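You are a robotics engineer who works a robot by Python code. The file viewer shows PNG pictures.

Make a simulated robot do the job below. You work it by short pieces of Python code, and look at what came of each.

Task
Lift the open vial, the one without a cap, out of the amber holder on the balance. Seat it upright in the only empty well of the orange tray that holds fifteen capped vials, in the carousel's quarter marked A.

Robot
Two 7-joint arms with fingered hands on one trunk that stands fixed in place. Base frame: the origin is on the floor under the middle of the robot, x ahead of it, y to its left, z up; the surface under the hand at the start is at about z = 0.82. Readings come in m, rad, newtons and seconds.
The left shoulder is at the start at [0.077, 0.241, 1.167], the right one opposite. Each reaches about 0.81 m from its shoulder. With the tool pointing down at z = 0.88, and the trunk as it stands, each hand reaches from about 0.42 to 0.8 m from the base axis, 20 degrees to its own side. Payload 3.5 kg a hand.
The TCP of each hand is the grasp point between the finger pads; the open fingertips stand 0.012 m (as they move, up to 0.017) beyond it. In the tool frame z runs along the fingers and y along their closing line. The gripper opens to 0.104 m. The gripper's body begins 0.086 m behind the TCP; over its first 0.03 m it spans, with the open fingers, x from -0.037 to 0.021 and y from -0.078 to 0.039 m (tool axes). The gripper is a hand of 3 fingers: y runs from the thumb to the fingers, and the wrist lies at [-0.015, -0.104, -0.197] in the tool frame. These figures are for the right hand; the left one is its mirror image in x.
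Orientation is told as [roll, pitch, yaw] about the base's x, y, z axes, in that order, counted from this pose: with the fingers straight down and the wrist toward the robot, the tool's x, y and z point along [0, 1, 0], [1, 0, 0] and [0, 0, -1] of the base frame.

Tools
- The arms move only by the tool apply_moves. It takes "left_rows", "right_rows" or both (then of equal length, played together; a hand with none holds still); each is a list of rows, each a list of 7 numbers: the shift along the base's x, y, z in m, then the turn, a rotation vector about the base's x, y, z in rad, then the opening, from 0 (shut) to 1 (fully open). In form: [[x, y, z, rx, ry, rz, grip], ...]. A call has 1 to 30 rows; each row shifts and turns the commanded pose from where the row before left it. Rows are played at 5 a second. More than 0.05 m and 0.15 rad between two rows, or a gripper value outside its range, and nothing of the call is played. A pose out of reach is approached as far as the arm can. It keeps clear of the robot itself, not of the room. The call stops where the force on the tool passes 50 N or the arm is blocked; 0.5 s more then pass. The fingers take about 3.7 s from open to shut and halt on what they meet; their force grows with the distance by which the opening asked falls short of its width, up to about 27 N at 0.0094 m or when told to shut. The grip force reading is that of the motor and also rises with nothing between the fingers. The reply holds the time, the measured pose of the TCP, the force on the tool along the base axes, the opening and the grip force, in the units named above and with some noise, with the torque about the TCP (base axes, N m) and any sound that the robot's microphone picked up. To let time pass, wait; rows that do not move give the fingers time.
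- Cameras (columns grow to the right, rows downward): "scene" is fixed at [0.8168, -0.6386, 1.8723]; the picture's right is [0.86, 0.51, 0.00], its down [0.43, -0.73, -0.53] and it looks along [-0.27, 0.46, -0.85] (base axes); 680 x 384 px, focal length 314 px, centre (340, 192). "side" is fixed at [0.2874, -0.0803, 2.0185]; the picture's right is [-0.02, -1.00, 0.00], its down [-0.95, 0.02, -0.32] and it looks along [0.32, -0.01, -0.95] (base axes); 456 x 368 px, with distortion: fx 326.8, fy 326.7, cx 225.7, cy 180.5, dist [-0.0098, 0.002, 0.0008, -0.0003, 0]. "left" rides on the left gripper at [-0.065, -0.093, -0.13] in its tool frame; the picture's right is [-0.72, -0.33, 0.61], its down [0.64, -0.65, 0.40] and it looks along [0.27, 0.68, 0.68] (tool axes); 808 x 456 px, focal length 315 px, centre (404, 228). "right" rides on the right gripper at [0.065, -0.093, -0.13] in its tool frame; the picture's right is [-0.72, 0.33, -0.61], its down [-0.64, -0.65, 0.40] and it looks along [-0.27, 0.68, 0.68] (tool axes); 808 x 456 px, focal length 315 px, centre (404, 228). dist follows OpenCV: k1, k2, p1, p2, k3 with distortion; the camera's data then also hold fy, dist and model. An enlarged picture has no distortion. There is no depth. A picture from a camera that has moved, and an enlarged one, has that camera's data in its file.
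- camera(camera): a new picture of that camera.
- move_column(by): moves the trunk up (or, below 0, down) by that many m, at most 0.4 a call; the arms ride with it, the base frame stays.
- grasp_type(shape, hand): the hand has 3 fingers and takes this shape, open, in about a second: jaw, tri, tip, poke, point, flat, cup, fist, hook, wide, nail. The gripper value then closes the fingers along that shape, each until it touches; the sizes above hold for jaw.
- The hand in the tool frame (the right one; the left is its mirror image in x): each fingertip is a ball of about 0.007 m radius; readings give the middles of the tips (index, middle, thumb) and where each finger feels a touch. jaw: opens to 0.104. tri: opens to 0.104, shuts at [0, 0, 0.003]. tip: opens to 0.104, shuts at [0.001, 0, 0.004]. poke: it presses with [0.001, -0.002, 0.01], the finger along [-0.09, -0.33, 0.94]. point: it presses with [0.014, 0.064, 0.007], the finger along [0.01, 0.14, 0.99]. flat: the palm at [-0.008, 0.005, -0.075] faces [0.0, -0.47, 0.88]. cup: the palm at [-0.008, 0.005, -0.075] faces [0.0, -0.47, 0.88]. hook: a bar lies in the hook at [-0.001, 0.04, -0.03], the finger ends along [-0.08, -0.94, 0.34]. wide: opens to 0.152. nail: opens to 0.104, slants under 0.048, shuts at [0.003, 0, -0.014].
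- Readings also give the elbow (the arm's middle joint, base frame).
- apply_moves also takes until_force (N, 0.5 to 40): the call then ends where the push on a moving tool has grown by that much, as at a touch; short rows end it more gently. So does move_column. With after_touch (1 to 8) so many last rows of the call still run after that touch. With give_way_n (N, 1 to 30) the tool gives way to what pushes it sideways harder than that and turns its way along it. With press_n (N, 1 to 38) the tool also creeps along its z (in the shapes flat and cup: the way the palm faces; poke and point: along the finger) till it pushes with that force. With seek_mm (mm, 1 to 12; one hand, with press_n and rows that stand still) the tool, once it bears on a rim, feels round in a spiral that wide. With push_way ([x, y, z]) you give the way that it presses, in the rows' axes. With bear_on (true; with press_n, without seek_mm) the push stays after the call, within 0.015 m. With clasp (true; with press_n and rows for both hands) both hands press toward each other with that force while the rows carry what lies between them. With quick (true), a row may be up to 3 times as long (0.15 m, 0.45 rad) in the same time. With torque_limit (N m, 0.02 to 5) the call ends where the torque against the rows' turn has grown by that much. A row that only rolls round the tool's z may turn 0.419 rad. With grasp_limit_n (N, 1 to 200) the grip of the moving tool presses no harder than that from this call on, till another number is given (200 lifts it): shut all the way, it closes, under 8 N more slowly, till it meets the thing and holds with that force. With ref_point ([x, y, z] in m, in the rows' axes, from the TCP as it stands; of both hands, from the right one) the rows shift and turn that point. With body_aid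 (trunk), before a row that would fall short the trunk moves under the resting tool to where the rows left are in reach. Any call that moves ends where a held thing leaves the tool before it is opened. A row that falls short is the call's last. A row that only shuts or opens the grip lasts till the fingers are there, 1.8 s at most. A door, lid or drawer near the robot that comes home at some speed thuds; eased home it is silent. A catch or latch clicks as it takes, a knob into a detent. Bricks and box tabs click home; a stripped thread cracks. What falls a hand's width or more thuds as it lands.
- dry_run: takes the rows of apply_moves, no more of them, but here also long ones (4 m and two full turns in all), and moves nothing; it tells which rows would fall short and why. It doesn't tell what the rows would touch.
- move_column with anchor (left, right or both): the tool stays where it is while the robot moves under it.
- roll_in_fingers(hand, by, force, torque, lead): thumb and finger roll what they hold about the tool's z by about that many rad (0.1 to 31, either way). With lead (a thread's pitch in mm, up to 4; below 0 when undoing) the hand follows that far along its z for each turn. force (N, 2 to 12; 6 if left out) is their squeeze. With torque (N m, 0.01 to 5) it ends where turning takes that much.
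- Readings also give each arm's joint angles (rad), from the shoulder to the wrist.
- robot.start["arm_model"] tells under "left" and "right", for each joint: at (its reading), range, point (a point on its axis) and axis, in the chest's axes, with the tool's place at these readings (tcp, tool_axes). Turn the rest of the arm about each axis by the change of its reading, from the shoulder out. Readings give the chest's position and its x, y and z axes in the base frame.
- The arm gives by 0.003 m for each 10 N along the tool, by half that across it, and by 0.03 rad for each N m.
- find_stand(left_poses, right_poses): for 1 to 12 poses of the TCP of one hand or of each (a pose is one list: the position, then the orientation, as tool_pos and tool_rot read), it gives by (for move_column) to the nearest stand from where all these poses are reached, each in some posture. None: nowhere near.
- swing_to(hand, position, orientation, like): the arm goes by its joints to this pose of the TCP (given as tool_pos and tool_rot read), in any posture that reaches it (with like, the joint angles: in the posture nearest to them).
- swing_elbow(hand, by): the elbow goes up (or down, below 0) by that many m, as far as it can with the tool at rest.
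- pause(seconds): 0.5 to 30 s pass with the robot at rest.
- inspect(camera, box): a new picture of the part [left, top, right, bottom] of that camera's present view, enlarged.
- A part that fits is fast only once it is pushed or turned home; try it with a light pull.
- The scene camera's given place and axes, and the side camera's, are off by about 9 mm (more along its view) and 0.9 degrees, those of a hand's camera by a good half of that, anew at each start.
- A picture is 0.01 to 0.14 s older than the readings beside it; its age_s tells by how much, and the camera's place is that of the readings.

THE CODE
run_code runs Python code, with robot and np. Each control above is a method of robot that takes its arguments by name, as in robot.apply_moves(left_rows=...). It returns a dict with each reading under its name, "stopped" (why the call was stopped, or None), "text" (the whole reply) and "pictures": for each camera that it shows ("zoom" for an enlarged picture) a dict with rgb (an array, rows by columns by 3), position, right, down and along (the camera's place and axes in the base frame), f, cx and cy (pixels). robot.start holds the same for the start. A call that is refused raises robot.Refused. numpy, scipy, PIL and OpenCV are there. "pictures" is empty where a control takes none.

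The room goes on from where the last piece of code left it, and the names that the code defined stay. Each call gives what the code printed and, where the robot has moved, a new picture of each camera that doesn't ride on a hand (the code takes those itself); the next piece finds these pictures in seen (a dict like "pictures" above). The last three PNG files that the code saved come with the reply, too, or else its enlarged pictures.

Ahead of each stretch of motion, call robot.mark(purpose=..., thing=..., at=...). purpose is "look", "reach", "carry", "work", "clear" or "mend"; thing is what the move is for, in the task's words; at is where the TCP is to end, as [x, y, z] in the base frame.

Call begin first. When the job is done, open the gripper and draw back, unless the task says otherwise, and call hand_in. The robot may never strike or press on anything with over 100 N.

Request:
begin()

```text
The code runs in /workdir/runs/start0.
clock: 0.0
left_tool_pos: [0.5264, 0.0777, 1.1896]
left_tool_rot: [-0.002, 0.002, 0.002]
left_force: [0.3, 0.1, 0.3]
left_ft_torque: [-0.03, -0.01, -0.02]
left_grip_width: 0.1036
left_grasp_force: 0.1
left_shape: jaw
left_fingertips: [[-0.0056, 0.0582, 0.0029], [0.011, 0.0589, 0.0033], [0.0001, -0.0588, 0.0027]]
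left_joint angles: [1.836, 0.3, -0.939, 1.658, 1.044, -2.011, 1.07]
left_elbow: [0.3648, 0.309, 1.2166]
right_tool_pos: [0.4509, -0.2673, 1.1876]
right_tool_rot: [0.001, -0.001, 0.002]
right_force: [-0.4, -0.2, -1.0]
right_ft_torque: [0.01, 0.0, -0.01]
right_grip_width: 0.1035
right_grasp_force: 0.1
right_shape: jaw
right_fingertips: [[0.0059, 0.058, 0.0026], [-0.0113, 0.0595, 0.0035], [0.0005, -0.0592, 0.0017]]
right_joint angles: [1.735, 0.92, -0.723, 2.058, -1.777, 2.007, -2.213]
right_elbow: [0.275, -0.4705, 1.1896]
trunk travel left (down, up): [-0.264, 0.49]
chest position: [0.0574, 0.0003, 1.1705]
chest axes: [[0.9874, 0.0002, -0.158], [-0.0002, 1.0, 0.0], [0.158, 0.0, 0.9874]]
at 0 s; pictures: scene, side
```

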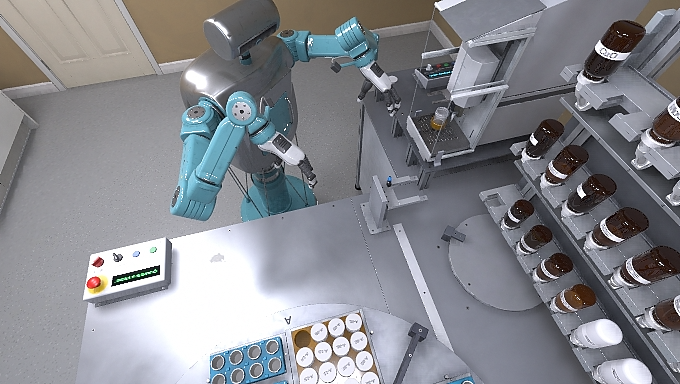

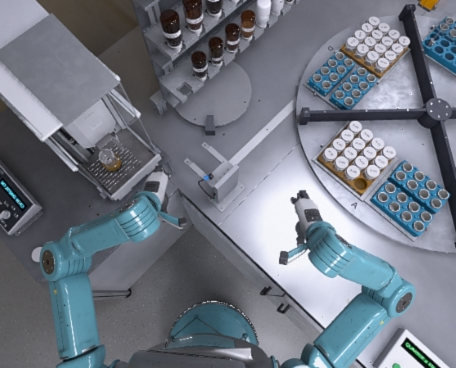

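```python
from PIL import Image
import cv2
print(robot.start.keys())
print(robot.start['arm_model'])
for k,v in robot.start['pictures'].items():
    print(k,{a:b for a,b in v.items() if a!='rgb'})
def save(p,name):
    Image.fromarray(np.asarray(p['rgb']).astype(np.uint8)).save(name)
z1=robot.inspect(camera='scene',box=[400,80,490,170])['pictures']['zoom']
z2=robot.inspect(camera='side',box=[70,110,170,210])['pictures']['zoom']
z3=robot.inspect(camera='side',box=[300,100,420,220])['pictures']['zoom']
for z in (z1,z2,z3): print(z['rgb'].shape,{a:b for a,b in z.items() if a!='rgb'})
save(z1,'a.png');save(z2,'b.png');save(z3,'c.png')
```

```text
dict_keys(['stopped', 'text', 'clock', 'left_tool_pos', 'left_tool_rot', 'left_force', 'left_ft_torque', 'left_grip_width', 'left_grasp_force', 'left_shape', 'left_fingertips', 'left_joint angles', 'left_elbow', 'right_tool_pos', 'right_tool_rot', 'right_force', 'right_ft_torque', 'right_grip_width', 'right_grasp_force', 'right_shape', 'right_fingertips', 'right_joint angles', 'right_elbow', 'trunk travel left (down, up)', 'chest position', 'chest axes', 'pictures', 'arm_model'])
{'left': {'at': [1.83521, 0.30072, -0.93934, 1.65806, 1.04388, -2.0101, 1.07041], 'range': [[-1.15192, 2.96706], [-0.40143, 2.56563], [-2.56563, 2.56563], [0.03491, 2.51327], [-2.86234, 2.86234], [-2.00713, 2.00713], [-3.00197, 3.00197]], 'point': [[0.02, 0.1735, 0.0], [0.02, 0.2405, 0.0], [0.1034, 0.2673, 0.0226], [0.3003, 0.3077, 0.0935], [0.3265, 0.2435, 0.1564], [0.3257, 0.0932, 0.2715], [0.3653, 0.0932, 0.2333]], 'axis': [[0.0, -1.0, 0.0], [-0.2614, 0.0, 0.9652], [-0.9219, -0.2961, -0.2497], [0.3797, -0.5638, -0.7334], [0.0042, 0.7938, -0.6081], [-0.6086, -0.4805, -0.6314], [-0.7199, -0.0002, 0.6941]], 'slides': [False, False, False, False, False, False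, False], 'tcp': [0.4598, 0.0781, 0.0931], 'tool_axes': [[-0.0007, 1.0, -0.0005], [0.9876, 0.0008, 0.1572], [0.1572, -0.0003, -0.9876]]}, 'right': {'at': [1.73451, 0.92031, -0.72187, 2.05687, -1.77727, 2.00765, -2.21308], 'range': [[-1.15192, 2.96706], [-0.40143, 2.56563], [-2.56563, 2.56563], [0.03491, 2.51327], [-2.86234, 2.86234], [-2.00713, 2.00713], [-3.00197, 3.00197]], 'point': [[0.02, -0.1735, 0.0], [0.02, -0.2405, 0.0], [0.0741, -0.3125, 0.0089], [0.2116, -0.469, 0.0535], [0.2384, -0.4192, 0.1281], [0.252, -0.2819, 0.2576], [0.2916, -0.2819, 0.2195]], 'axis': [[0.0, -1.0, 0.0], [0.163, 0.0, -0.9866], [0.5975, -0.7958, 0.0987], [-0.697, -0.4545, 0.5546], [0.0714, 0.7256, 0.6844], [-0.5555, 0.5989, -0.5769], [0.7205, 0.0002, -0.6935]], 'slides': [False, False, False, False, False, False, False], 'tcp': [0.3863, -0.2668, 0.0794], 'tool_axes': [[-0.0003, 1.0, -0.0001], [0.9874, 0.0003, 0.158], [0.158, 0.0, -0.9874]]}}
scene {'position': array([ 0.8168, -0.6386,  1.8723]), 'right': array([0.8595, 0.5111, 0.    ]), 'down': array([ 0.4323, -0.727 , -0.5335]), 'along': array([-0.2727,  0.4586, -0.8458]), 'f': 314.0, 'cx': 340.0, 'cy': 192.0, 'age_s': 0.101}
right {'position': array([ 0.3581, -0.2024,  1.3183]), 'right': array([ 0.3271, -0.7192,  0.613 ]), 'down': array([-0.652 , -0.6413, -0.4045]), 'along': array([ 0.684 , -0.2674, -0.6787]), 'f': 314.6, 'cx': 404.0, 'cy': 228.0, 'age_s': 0.054}
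left {'position': array([0.4328, 0.0159, 1.3179]), 'right': array([-0.3263, -0.7204, -0.6119]), 'down': array([-0.6533,  0.6397, -0.4049]), 'along': array([ 0.6833,  0.2676, -0.6794]), 'f': 314.6, 'cx': 404.0, 'cy': 228.0, 'age_s': 0.04}
side {'position': array([ 0.2874, -0.0803,  2.0185]), 'right': array([-0.0191, -0.9998,  0.    ]), 'down': array([-0.9482,  0.0182, -0.3172]), 'along': array([ 0.3172, -0.0061, -0.9483]), 'f': 326.8, 'cx': 225.7, 'cy': 180.5, 'fy': 326.7, 'dist': array([-0.0098,  0.002 ,  0.0008, -0.0003,  0.    ]), 'model': 'radial', 'age_s': 0.076}
(384, 680, 3) {'position': array([ 0.8168, -0.6386,  1.8723]), 'right': array([0.8595, 0.5111, 0.    ]), 'down': array([ 0.4323, -0.727 , -0.5335]), 'along': array([-0.2727,  0.4586, -0.8458]), 'f': 1339.9, 'cx': -108.0, 'cy': 477.9, 'age_s': 0.101}
(373, 456, 3) {'position': array([ 0.2874, -0.0803,  2.0185]), 'right': array([-0.0191, -0.9998,  0.    ]), 'down': array([-0.9482,  0.0182, -0.3172]), 'along': array([ 0.3172, -0.0061, -0.9483]), 'f': 1213.4, 'cx': 621.1, 'cy': 262.7, 'age_s': 0.076}
(373, 456, 3) {'position': array([ 0.2874, -0.0803,  2.0185]), 'right': array([-0.0191, -0.9998,  0.    ]), 'down': array([-0.9482,  0.0182, -0.3172]), 'along': array([ 0.3172, -0.0061, -0.9483]), 'f': 1010.2, 'cx': -188.8, 'cy': 250.2, 'age_s': 0.076}
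at 0 s; pictures: a.png, b.png, c.png
```

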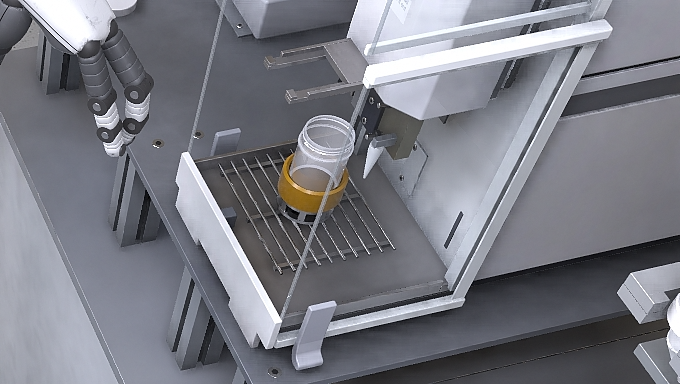

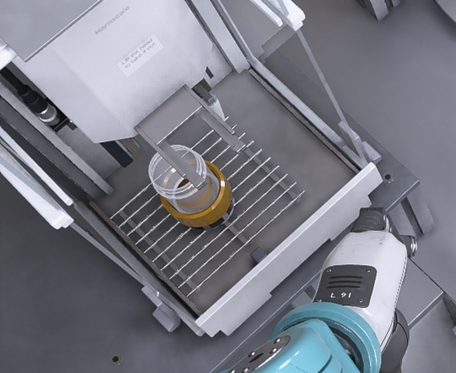

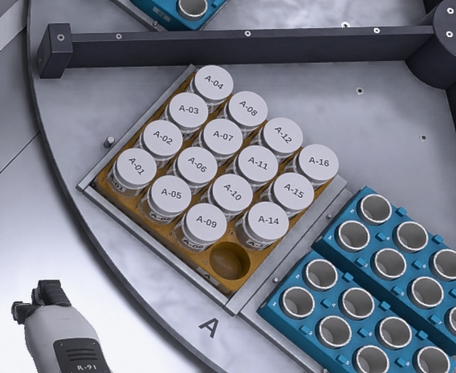

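```python
pl=robot.camera(camera='left')['pictures']['left']
pr=robot.camera(camera='right')['pictures']['right']
save(pl,'a.png');save(pr,'b.png')
z4=robot.inspect(camera='scene',box=[360,0,560,200])['pictures']['zoom']
save(z4,'c.png')
```

```text
at 0 s; pictures: a.png, b.png, c.png
```

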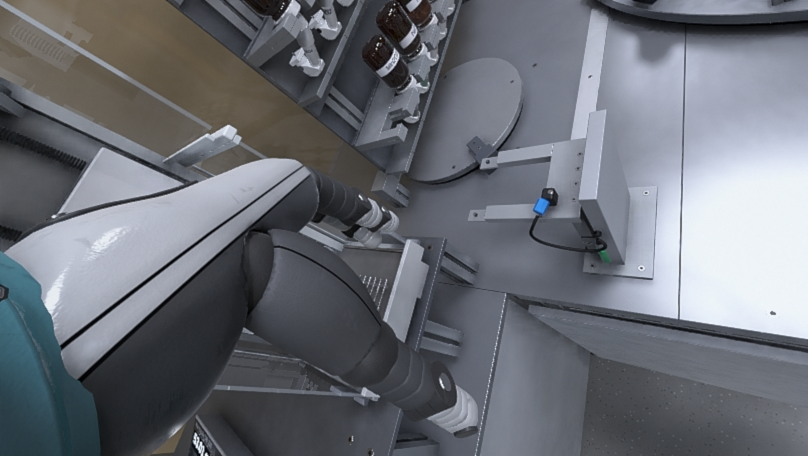

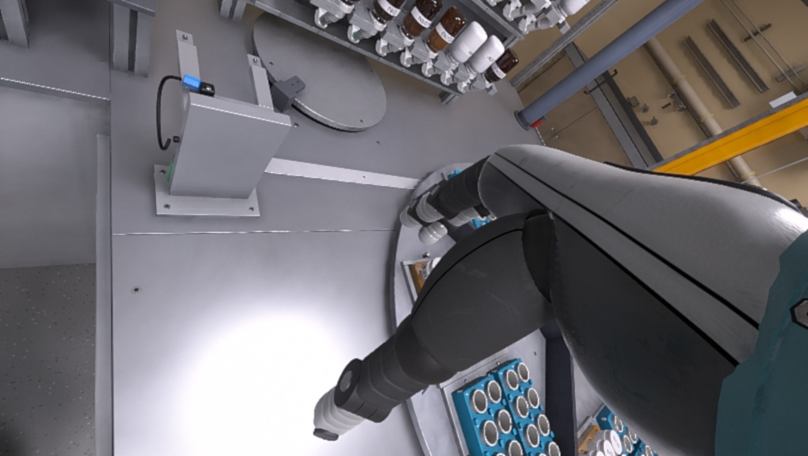

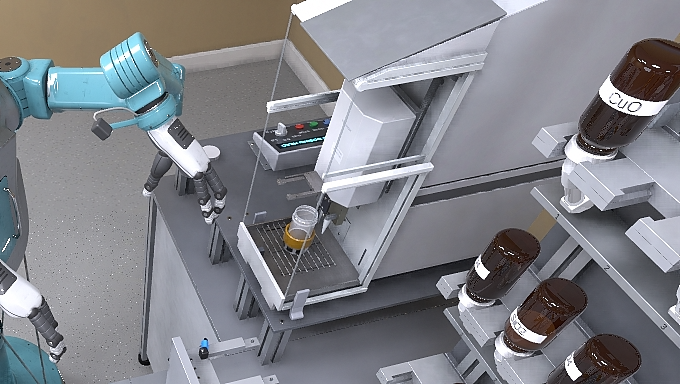

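```python
def up(p,name,s=2):
    im=Image.fromarray(np.asarray(p['rgb']).astype(np.uint8)); im=im.resize((im.width*s,im.height*s),Image.LANCZOS); im.save(name)
def ray(p,u,v):
    fy=p.get('fy',p['f'])
    d=np.array(p['along'])+np.array(p['right'])*(u-p['cx'])/p['f']+np.array(p['down'])*(v-p['cy'])/fy
    return np.array(p['position']),d/np.linalg.norm(d)
def tri(*obs):
    A=np.zeros((3,3));b=np.zeros(3);R=[]
    for p,u,v in obs:
        o,d=ray(p,u,v);M=np.eye(3)-np.outer(d,d);A+=M;b+=M@o;R.append((o,M))
    x=np.linalg.solve(A,b)
    return x.round(4),[round(float(np.linalg.norm(M@(x-o))),4) for o,M in R]
def proj(p,X):
    r=np.array(X)-p['position'];z=r@p['along']
    return np.array([p['cx']+p['f']*(r@p['right'])/z,p['cy']+p.get('fy',p['f'])*(r@p['down'])/z]).T
def onz(p,u,v,z):
    o,d=ray(p,u,v);return o+d*(z-o[2])/d[2]
s1=robot.inspect(camera='scene',box=[385,85,498,149])['pictures']['zoom']
s2=robot.inspect(camera='side',box=[75,125,151,187])['pictures']['zoom']
s3=robot.inspect(camera='side',box=[20,60,190,220])['pictures']['zoom']
up(s1,'a.png');up(s2,'b.png');up(s3,'c.png')
for z in (s1,s2,s3): print(z['rgb'].shape,z['f'],z['cx'],z['cy'])
```

```text
(384, 680, 3) 1884.3 -269.0 642.0
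(373, 456, 3) 1953.3 902.6 333.2
(373, 456, 3) 757.1 508.6 280.8
at 0 s; pictures: a.png, b.png, c.png
```

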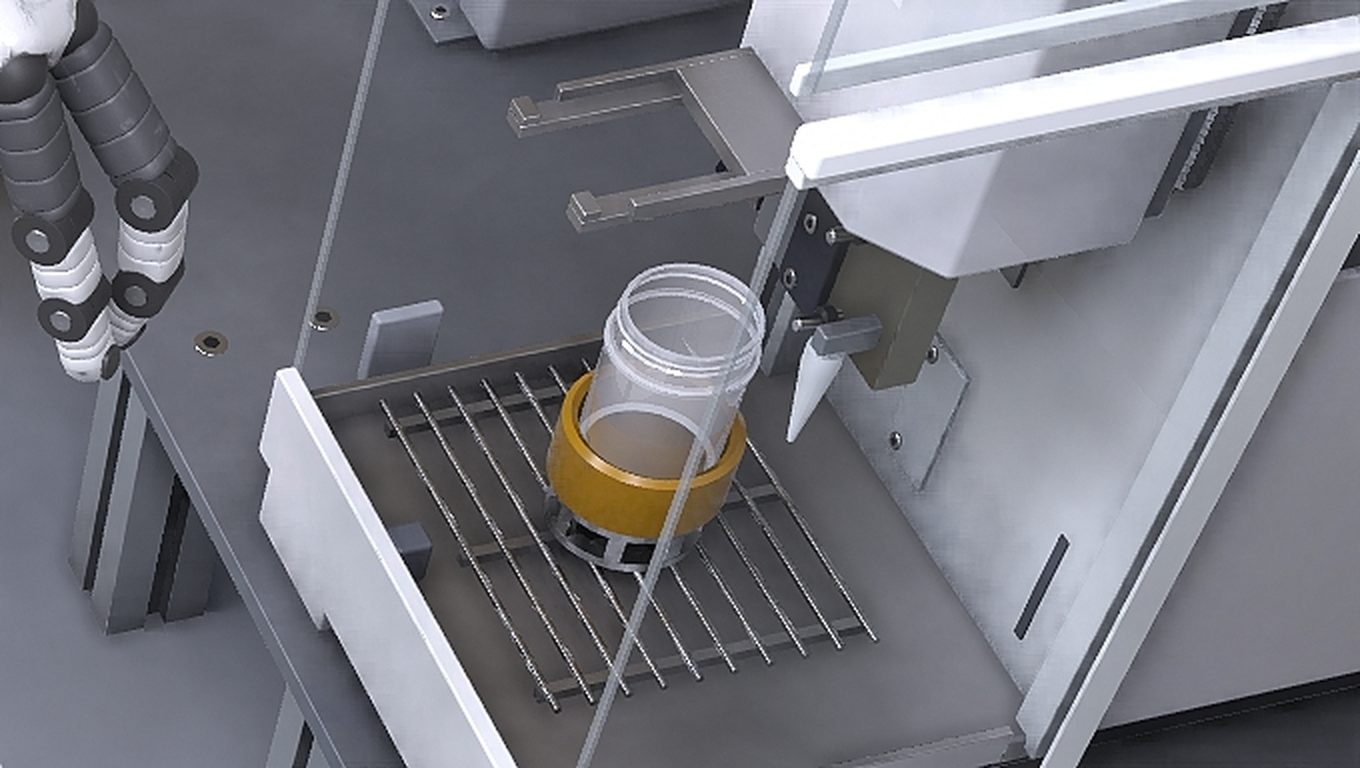

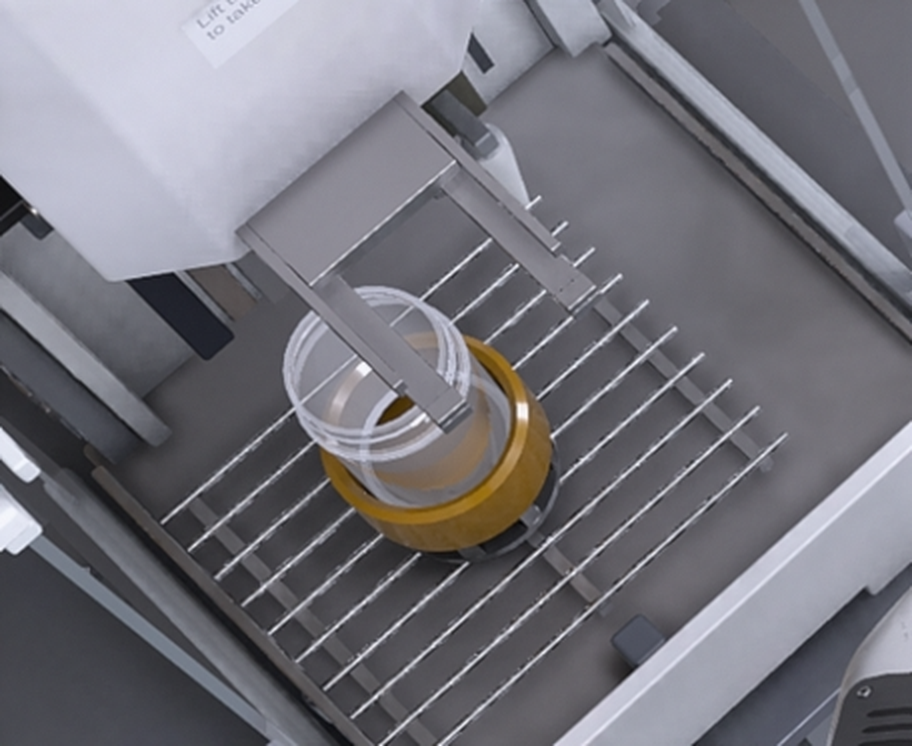

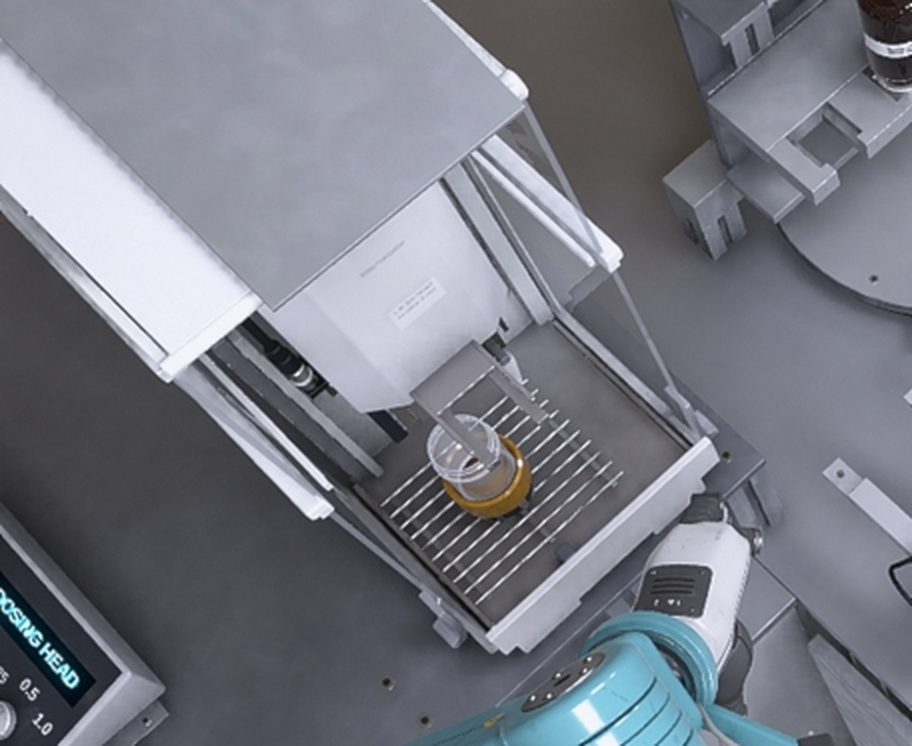

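```python
def T(a,ua,va,b,ub,vb,s=2): return tri((a,ua/s,va/s),(b,ub/s,vb/s))
print('vial top',T(s1,692,317,s2,372,360))
print('holder top',T(s1,654,422,s2,425,428))
print('fork L',T(s1,522,105,s2,448,408))
print('fork R',T(s1,584,202,s2,574,292))
print('fork base L',T(s1,750,47,s2,240,231))
print('fork inner L',T(s1,678,68,s2,312,285))
print('rod1 R',T(s1,557,710,s2,785,436))
print('rod10 R',T(s1,876,640,s2,538,199))
print('rod1 L',T(s1,383,402,s3,476,603))
print('front wall L',T(s1,287,370,s3,492,638))
print('front wall R',tri((z1,276,320),(s3,708/2,441/2)))
print('rail R front',T(s1,808,135,s3,612,252))
t1=robot.inspect(camera='scene',box=[270,300,383,384])['pictures']['zoom']
t2=robot.inspect(camera='side',box=[312,135,388,200])['pictures']['zoom']
t3=robot.inspect(camera='scene',box=[370,110,483,174])['pictures']['zoom']
up(t1,'a.png');up(t2,'b.png');up(t3,'c.png')
```

```text
vial top (array([0.6995, 0.2913, 1.0615]), [0.0011, 0.0011])
holder top (array([0.6991, 0.2929, 1.0157]), [0.0005, 0.0005])
fork L (array([0.6435, 0.2331, 1.1606]), [0.0016, 0.0016])
fork R (array([0.673 , 0.2057, 1.1603]), [0.0017, 0.0017])
fork base L (array([0.6898, 0.2867, 1.1621]), [0.0016, 0.0016])
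fork inner L (array([0.6755, 0.2681, 1.1619]), [0.0015, 0.0015])
rod1 R (array([0.7124, 0.2051, 0.9737]), [0.0, 0.0])
rod10 R (array([0.7881, 0.2819, 0.9754]), [0.0001, 0.0001])
rod1 L (array([0.6127, 0.3038, 0.9717]), [0.0009, 0.0009])
front wall L (array([0.5827, 0.2852, 0.9862]), [0.0002, 0.0002])
front wall R (array([0.7294, 0.1389, 0.9906]), [0.0004, 0.0004])
rail R front (array([0.7302, 0.1404, 1.2573]), [0.002, 0.002])
at 0 s; pictures: a.png, b.png, c.png
```

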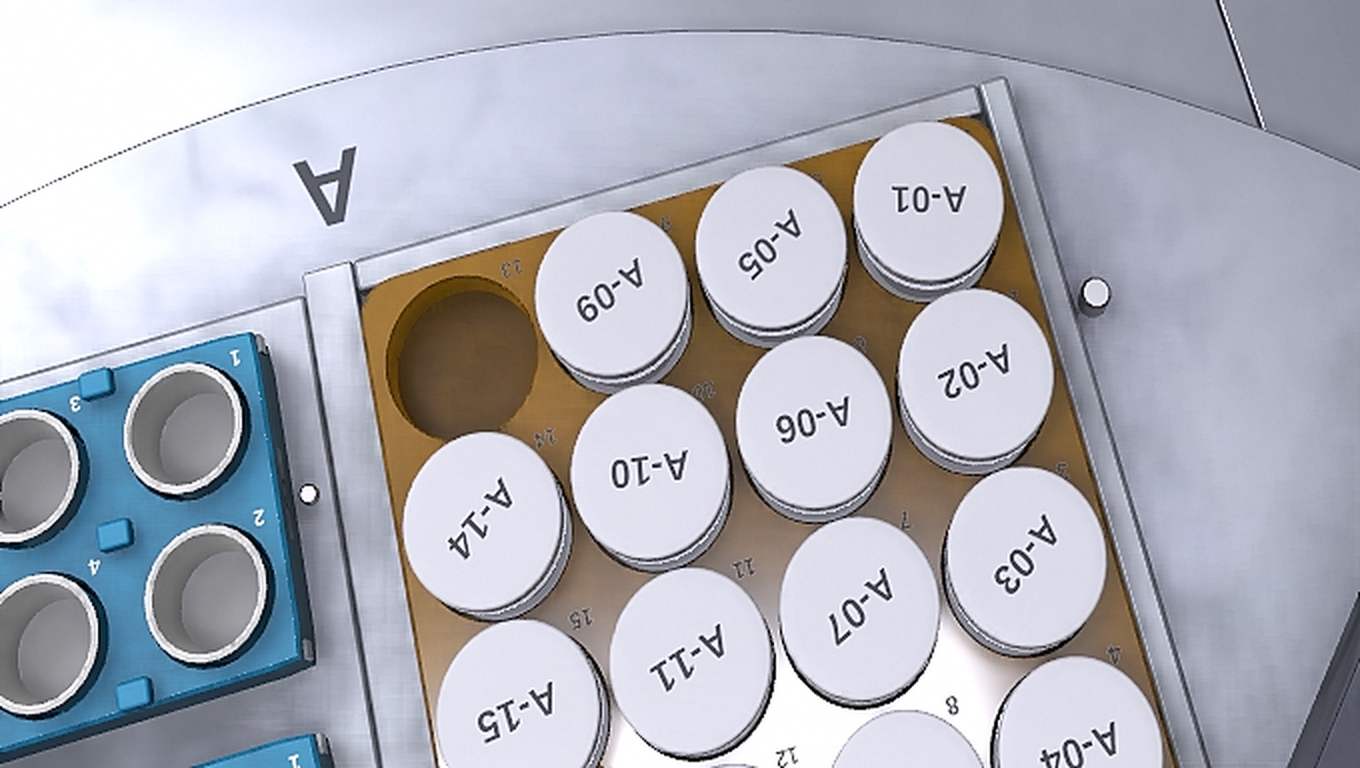

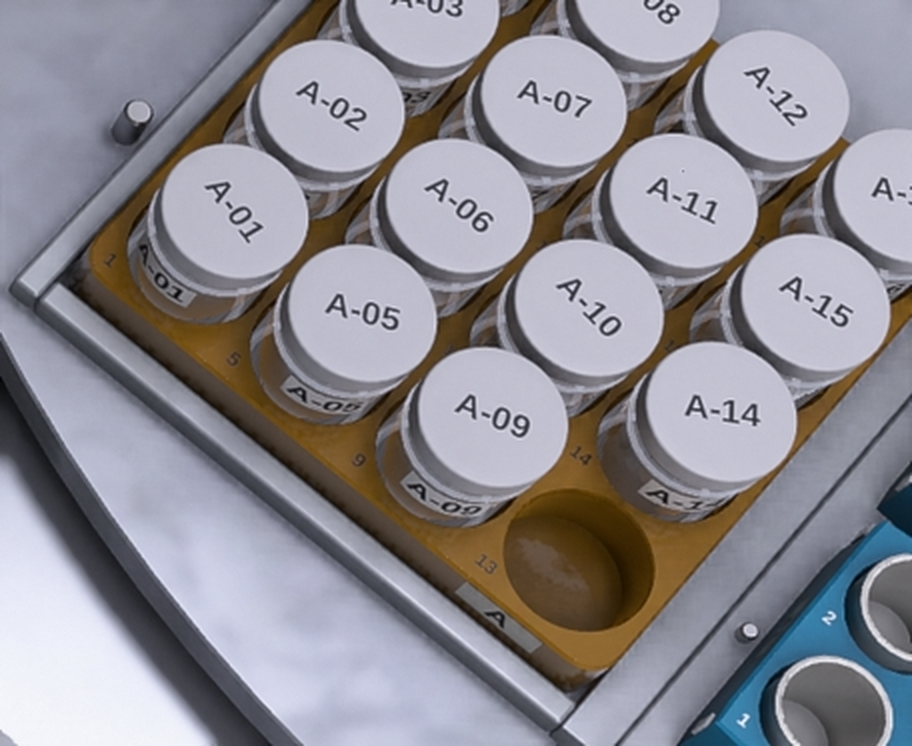

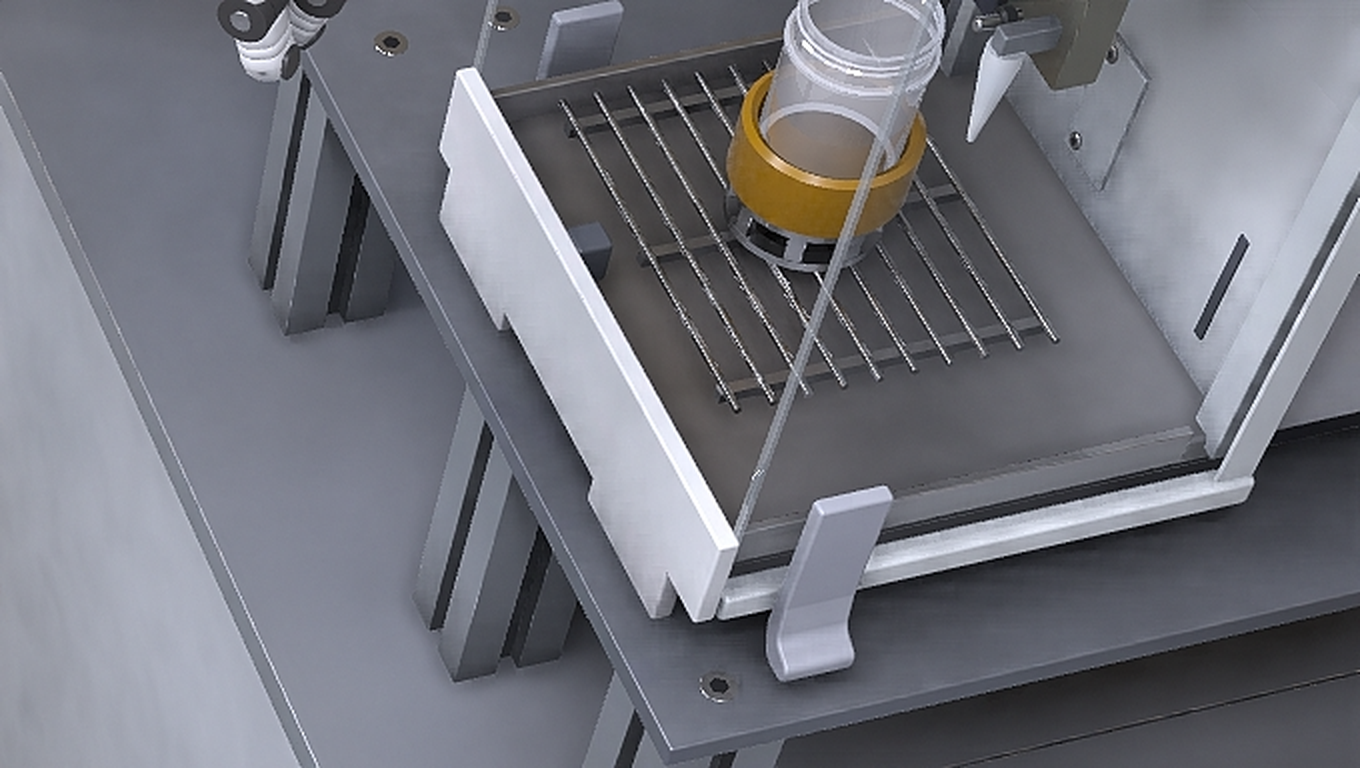

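```python
print('A09',T(t1,612,294,t2,493,418))
print('A14',T(t1,483,521,t2,721,412))
print('A10',T(t1,650,470,t2,588,308))
print('A05',T(t1,771,247,t2,362,314))
print('A01',T(t1,928,201,t2,234,212))
print('A15',T(t1,519,714,t2,815,302))
print('well',T(t1,463,358,t2,579,560))
print('pin',T(t1,1096,293,t2,138,112))
print('pin2',T(t1,308,494,t2,750,631))
print('frame corner',T(t1,353,263,t2,561,722))
def size(p,X,px,s=2): return px/s*((np.array(X)-p['position'])@p['along'])/p['f']
W=T(t1,463,358,t2,579,560)[0]
print('well dia',size(t2,W,152),'cap',size(t2,T(t1,612,294,t2,493,418)[0],149))
print('vial rim',size(s1,[0.6995,0.2913,1.0615],143),size(s2,[0.6995,0.2913,1.0615],165),'vial body',size(s1,[0.6995,0.2913,1.05],158),'holder',size(s1,[0.6995,0.2913,1.0157],186),size(s2,[0.6995,0.2913,1.0157],208))
# fingertips as check of camera offsets
from scipy.spatial.transform import Rotation as Rot
R0=np.array([[0,1,0],[1,0,0],[0,0,-1.]]).T
def Rm(rpy): return Rot.from_euler('xyz',rpy).as_matrix()@R0
def rpy(R): return Rot.from_matrix(R@R0.T).as_euler('xyz')
st=robot.start
for h in ('left','right'):
    for t in st[h+'_fingertips']:
        X=np.array(st[h+'_tool_pos'])+Rm(st[h+'_tool_rot'])@np.array(t)
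        print(h,X.round(4),proj(s1,X)*2,proj(st['pictures']['scene'],X),proj(st['pictures']['side'],X))
a=robot.inspect(camera='scene',box=[310,5,430,125])['pictures']['zoom']
b=robot.inspect(camera='scene',box=[215,85,335,205])['pictures']['zoom']
c=robot.inspect(camera='side',box=[260,180,380,290])['pictures']['zoom']
up(a,'a.png');up(b,'b.png');up(c,'c.png')
```

```text
A09 (array([ 0.6908, -0.5515,  0.8991]), [0.004, 0.004])
A14 (array([ 0.6914, -0.6245,  0.8989]), [0.0042, 0.0042])
A10 (array([ 0.7275, -0.5871,  0.9   ]), [0.004, 0.004])
A05 (array([ 0.7267, -0.5143,  0.9   ]), [0.0038, 0.0038])
A01 (array([ 0.7627, -0.4773,  0.9009]), [0.0037, 0.0037])
A15 (array([ 0.7285, -0.6607,  0.8992]), [0.0043, 0.0043])
well (array([ 0.6549, -0.5885,  0.8606]), [0.0042, 0.0042])
pin (array([ 0.821 , -0.466 ,  0.8529]), [0.0041, 0.0041])
pin2 (array([ 0.633 , -0.6458,  0.849 ]), [0.0042, 0.0042])
frame corner (array([ 0.6047, -0.5822,  0.8433]), [0.0038, 0.0038])
well dia 0.04957986544519447 cap 0.04758963173149042
vial rim 0.04341736243432574 0.043755640684994615 vial body 0.048379426848166436 holder 0.05838483685718835 0.057471093226846875
left [0.5846 0.0722 1.1866] [ 98.5737928  306.86987516] [393.03937031 110.5854537 ] [167.11539137 174.88837189]
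left [0.5853 0.0888 1.1862] [128.42562911 270.12479768] [395.52662727 107.52385142] [161.00100859 174.82083623]
left [0.4676 0.0777 1.187 ] [-290.29511046  134.26720611] [360.6387877   96.20418795] [163.26127203 217.5373993 ]
right [ 0.5089 -0.2613  1.1851] [-860.7930847  1100.66857182] [313.10485894 176.72481334] [292.71847915 199.85637783]
right [ 0.5104 -0.2785  1.1841] [-897.60312543 1160.94629766] [310.03784393 181.74715742] [299.10321109 199.26411472]
right [ 0.3917 -0.2669  1.1858] [-1300.44980313   902.53291301] [276.47263223 160.21613721] [298.92250797 244.67343172]
at 0 s; pictures: a.png, b.png, c.png
```

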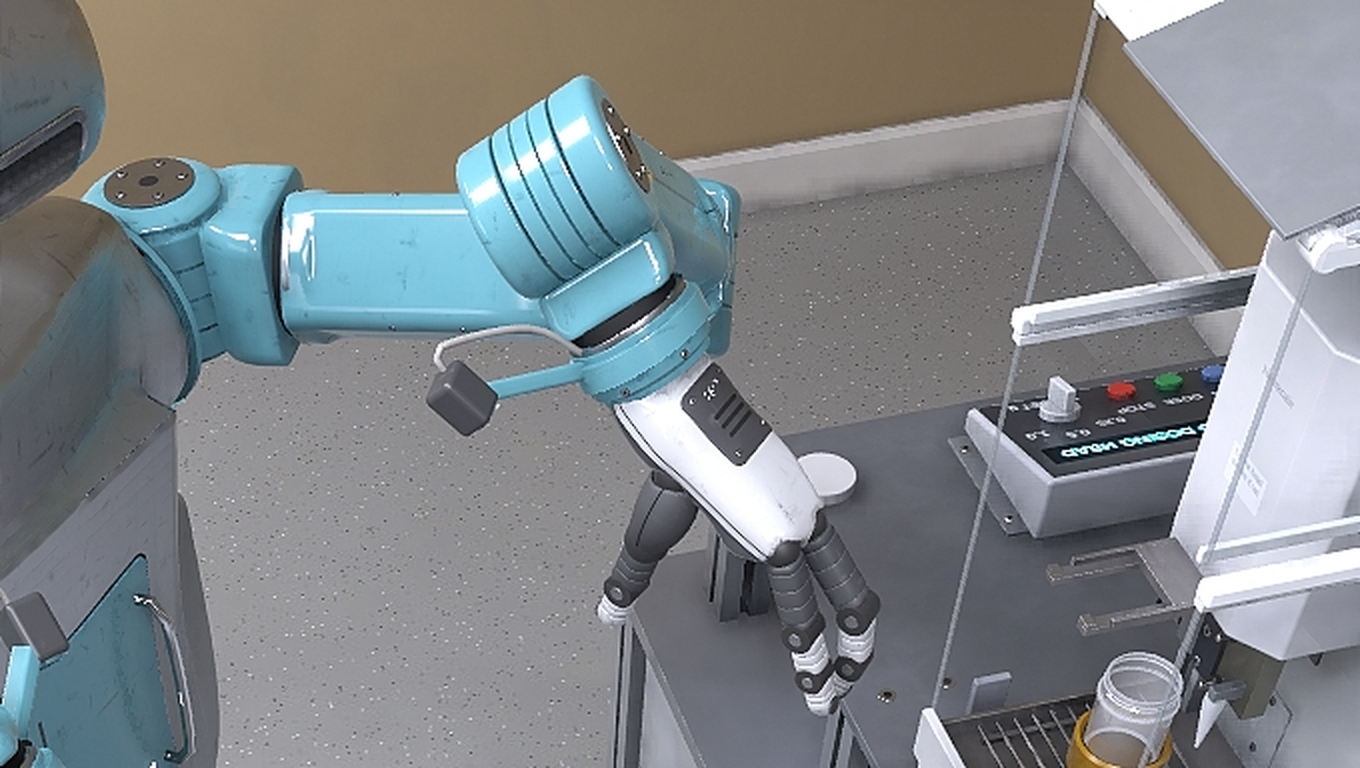

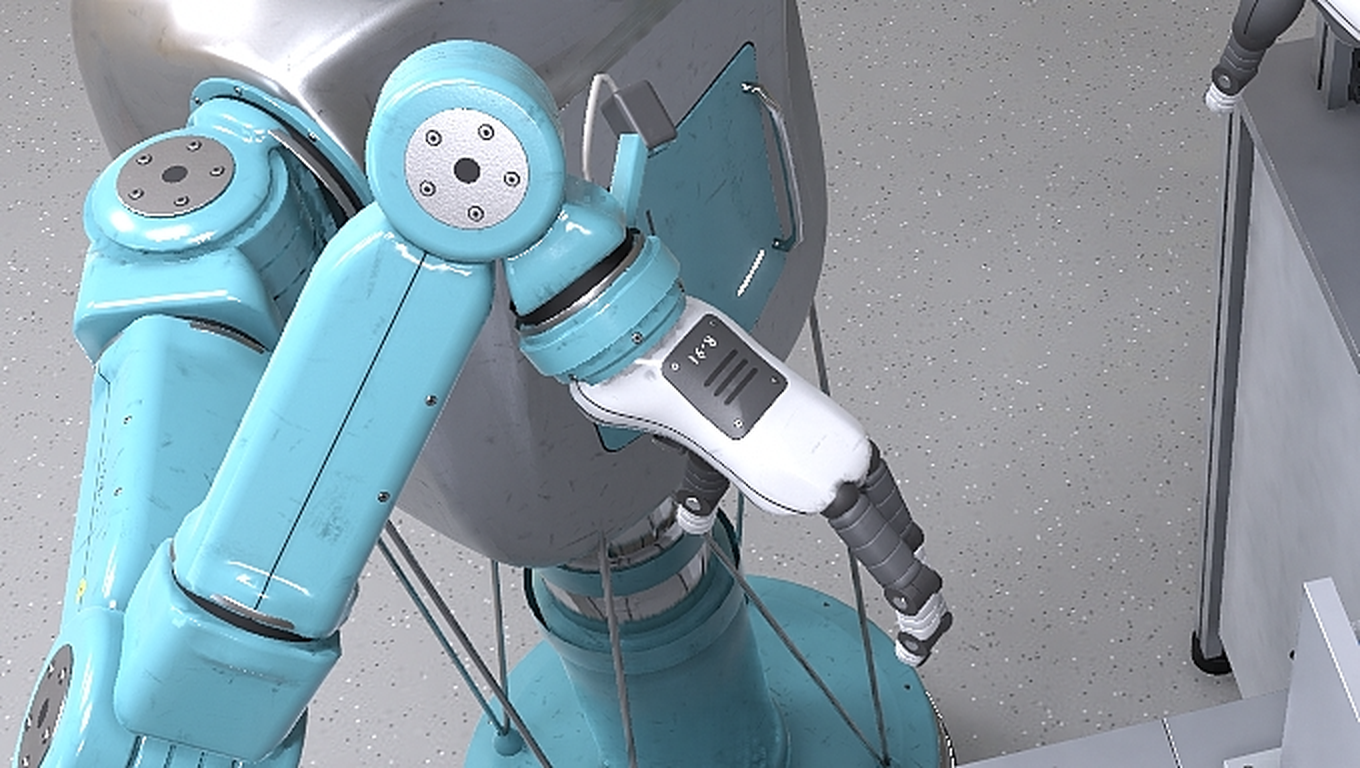

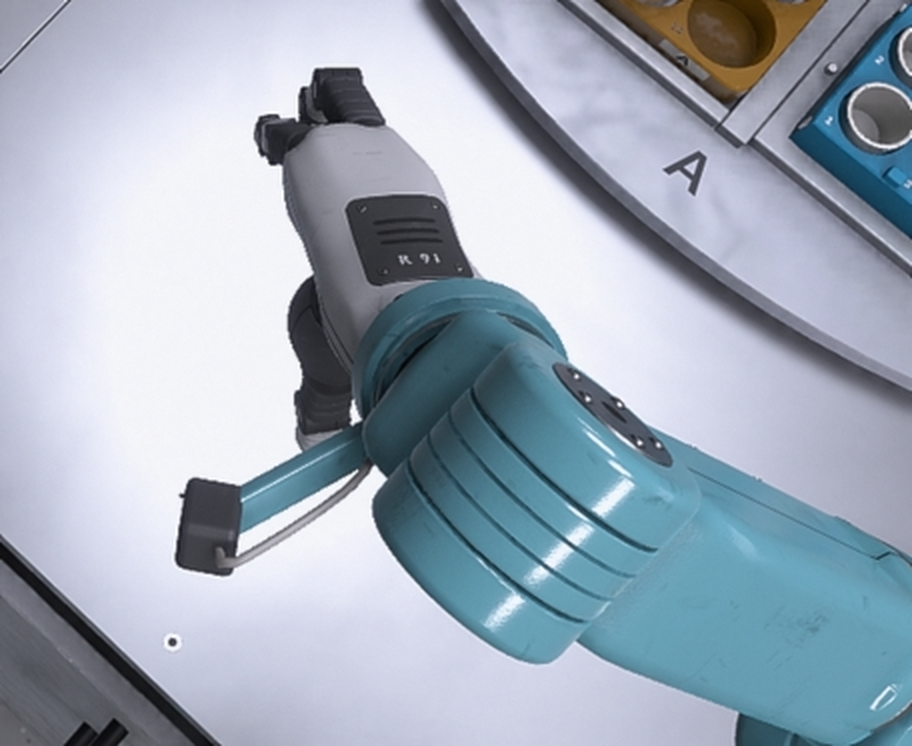

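```python
def Rside(yaw,pitch):
    yaw=np.radians(yaw);pitch=np.radians(pitch)
    z=np.array([np.cos(yaw)*np.cos(pitch),np.sin(yaw)*np.cos(pitch),-np.sin(pitch)])
    y=np.array([np.sin(yaw),-np.cos(yaw),0]);x=np.cross(y,z)
    return np.array([x,y,z]).T
def pose(p,R): return [float(a) for a in list(p)+list(rpy(R))]
for pitch in (15,25,35):
    for yaw in (60,73,85):
        r=robot.find_stand(right_poses=[pose([0.6995,0.2915,1.045],Rside(yaw,pitch))])
        print(pitch,yaw,r['text'])
for pitch in (15,25,35):
    for yaw in (-15,0,15):
        r=robot.find_stand(right_poses=[pose([0.655,-0.5885,0.88],Rside(yaw,pitch))])
        print('place',pitch,yaw,r['text'])
a=robot.inspect(camera='scene',box=[345,160,458,240])['pictures']['zoom']
b=robot.inspect(camera='side',box=[170,130,260,215])['pictures']['zoom']
c=robot.inspect(camera='side',box=[0,130,200,330])['pictures']['zoom']
up(a,'a.png');up(b,'b.png');up(c,'c.png')
k1,k2,k3=a,b,c
```

```text
15 60 by: None
15 73 by: None
15 85 by: None
25 60 by: None
25 73 by: None
25 85 by: None
35 60 by: None
35 73 by: None
35 85 by: None
place 15 -15 by: -0.1
place 15 0 by: -0.1
place 15 15 by: -0.1
place 25 -15 by: -0.1
place 25 0 by: -0.1
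place 25 15 by: -0.1
place 35 -15 by: -0.1
place 35 0 by: -0.1
place 35 15 by: -0.1
at 0 s; pictures: scene, side, a.png, b.png, c.png
```

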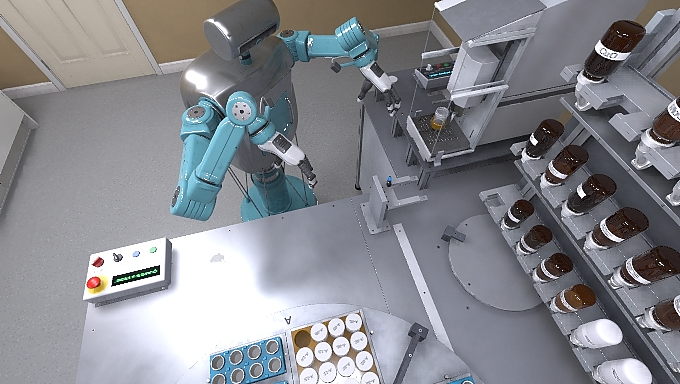

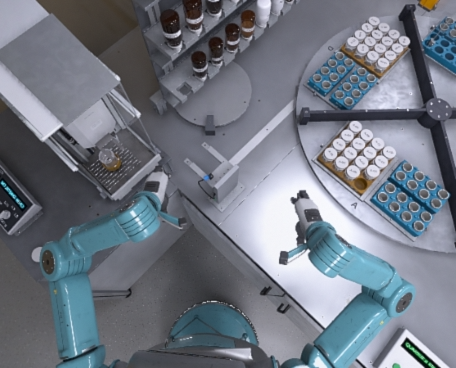

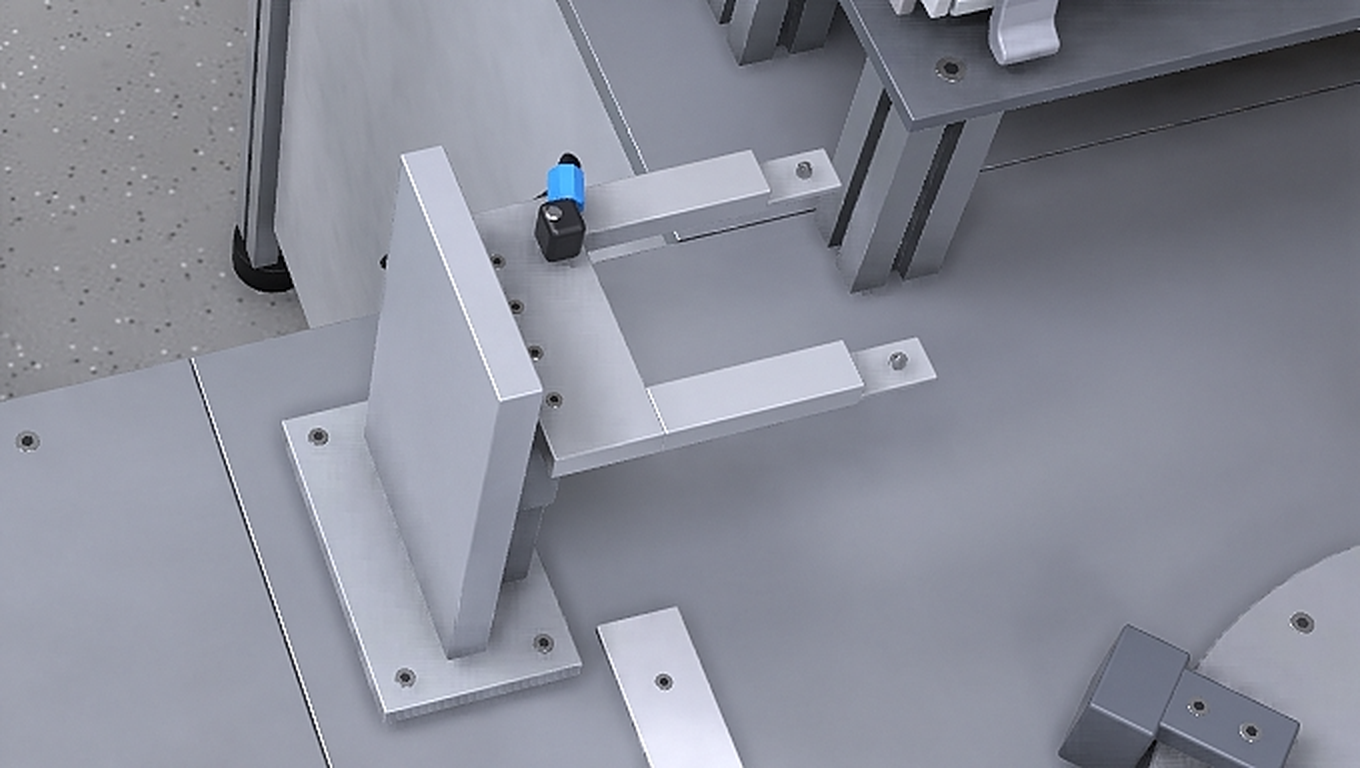

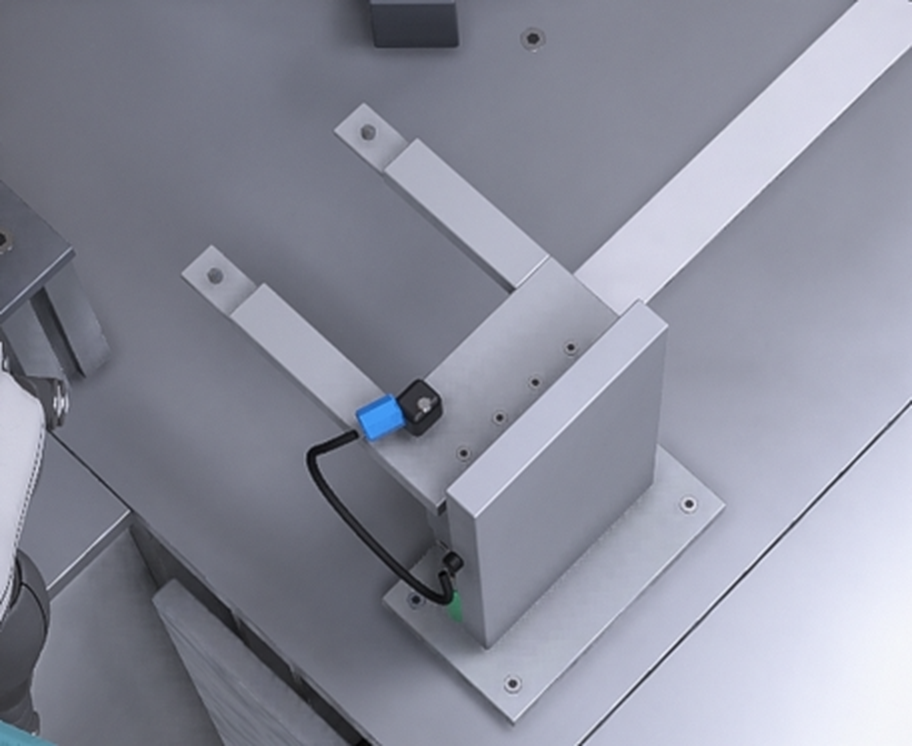

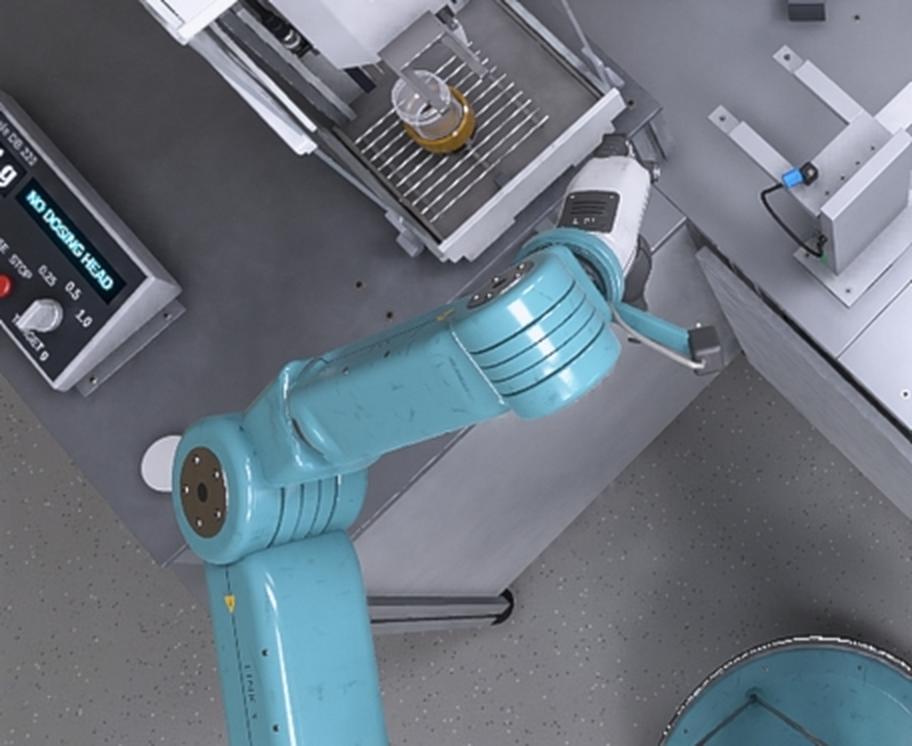

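```python
import time
V=np.array([0.6995,0.2915,1.045]);U=np.array([1,1,0])/2**.5
t0=time.time()
for d in (0.03,0.06,0.09,0.12,0.16,0.2):
    out=[]
    for pitch in (10,25):
        for yaw in (60,75,90):
            r=robot.find_stand(right_poses=[pose(V-U*d,Rside(yaw,pitch))]); out.append(r['by'])
    print(d,out)
print(time.time()-t0)
def RsideL(yaw,pitch):
    yaw=np.radians(yaw);pitch=np.radians(pitch)
    z=np.array([np.cos(yaw)*np.cos(pitch),np.sin(yaw)*np.cos(pitch),-np.sin(pitch)])
    y=-np.array([np.sin(yaw),-np.cos(yaw),0]);x=np.cross(y,z)
    return np.array([x,y,z]).T
for pitch in (0,15,25,35):
    print('L',pitch,[robot.find_stand(left_poses=[pose(V,RsideL(yaw,pitch))])['by'] for yaw in (10,20,30,45)],
      [robot.find_stand(left_poses=[pose([0.655,-0.5885,0.88],RsideL(yaw,pitch))])['by'] for yaw in (-70,-85,-100)])
print('stand top',T(k1,402,155,k2,475,515),T(k1,541,390,k2,639,300))
print('stand base',T(k1,284,421,k2,514,720),T(k1,385,713,k2,726,506))
print('stand prong',T(k1,803,168,k2,215,274),T(k1,897,359,k2,368,131))
```

```text
0.03 [None, None, None, None, None, None]
0.06 [-0.1, 0.0, None, -0.1, 0.0, None]
0.09 [0.0, 0.0, 0.0, 0.0, 0.0, 0.0]
0.12 [-0.1, 0.0, 0.0, 0.0, 0.0, 0.0]
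0.16 [0.0, 0.0, -0.1, 0.0, 0.0, 0.0]
0.2 [0.0, 0.0, 0.0, 0.0, 0.0, 0.0]
3.8007564544677734
L 0 [-0.1, -0.1, -0.2, -0.2] [None, None, None]
L 15 [0.0, -0.1, -0.2, -0.2] [None, None, None]
L 25 [0.0, -0.1, -0.2, -0.2] [None, None, None]
L 35 [-0.1, -0.2, -0.2, -0.2] [None, None, None]
stand top (array([ 0.5989, -0.0584,  1.0051]), [0.0005, 0.0005]) (array([ 0.6831, -0.1211,  1.0065]), [0.0011, 0.0011])
stand base (array([ 0.5681, -0.0689,  0.8066]), [0.002, 0.002]) (array([ 0.6636, -0.1639,  0.8074]), [0.0028, 0.0028])
stand prong (array([0.7168, 0.0454, 0.9556]), [0.0005, 0.0005]) (array([ 0.7784, -0.0152,  0.9566]), [0.0012, 0.0012])
at 0 s; pictures: scene, side
```

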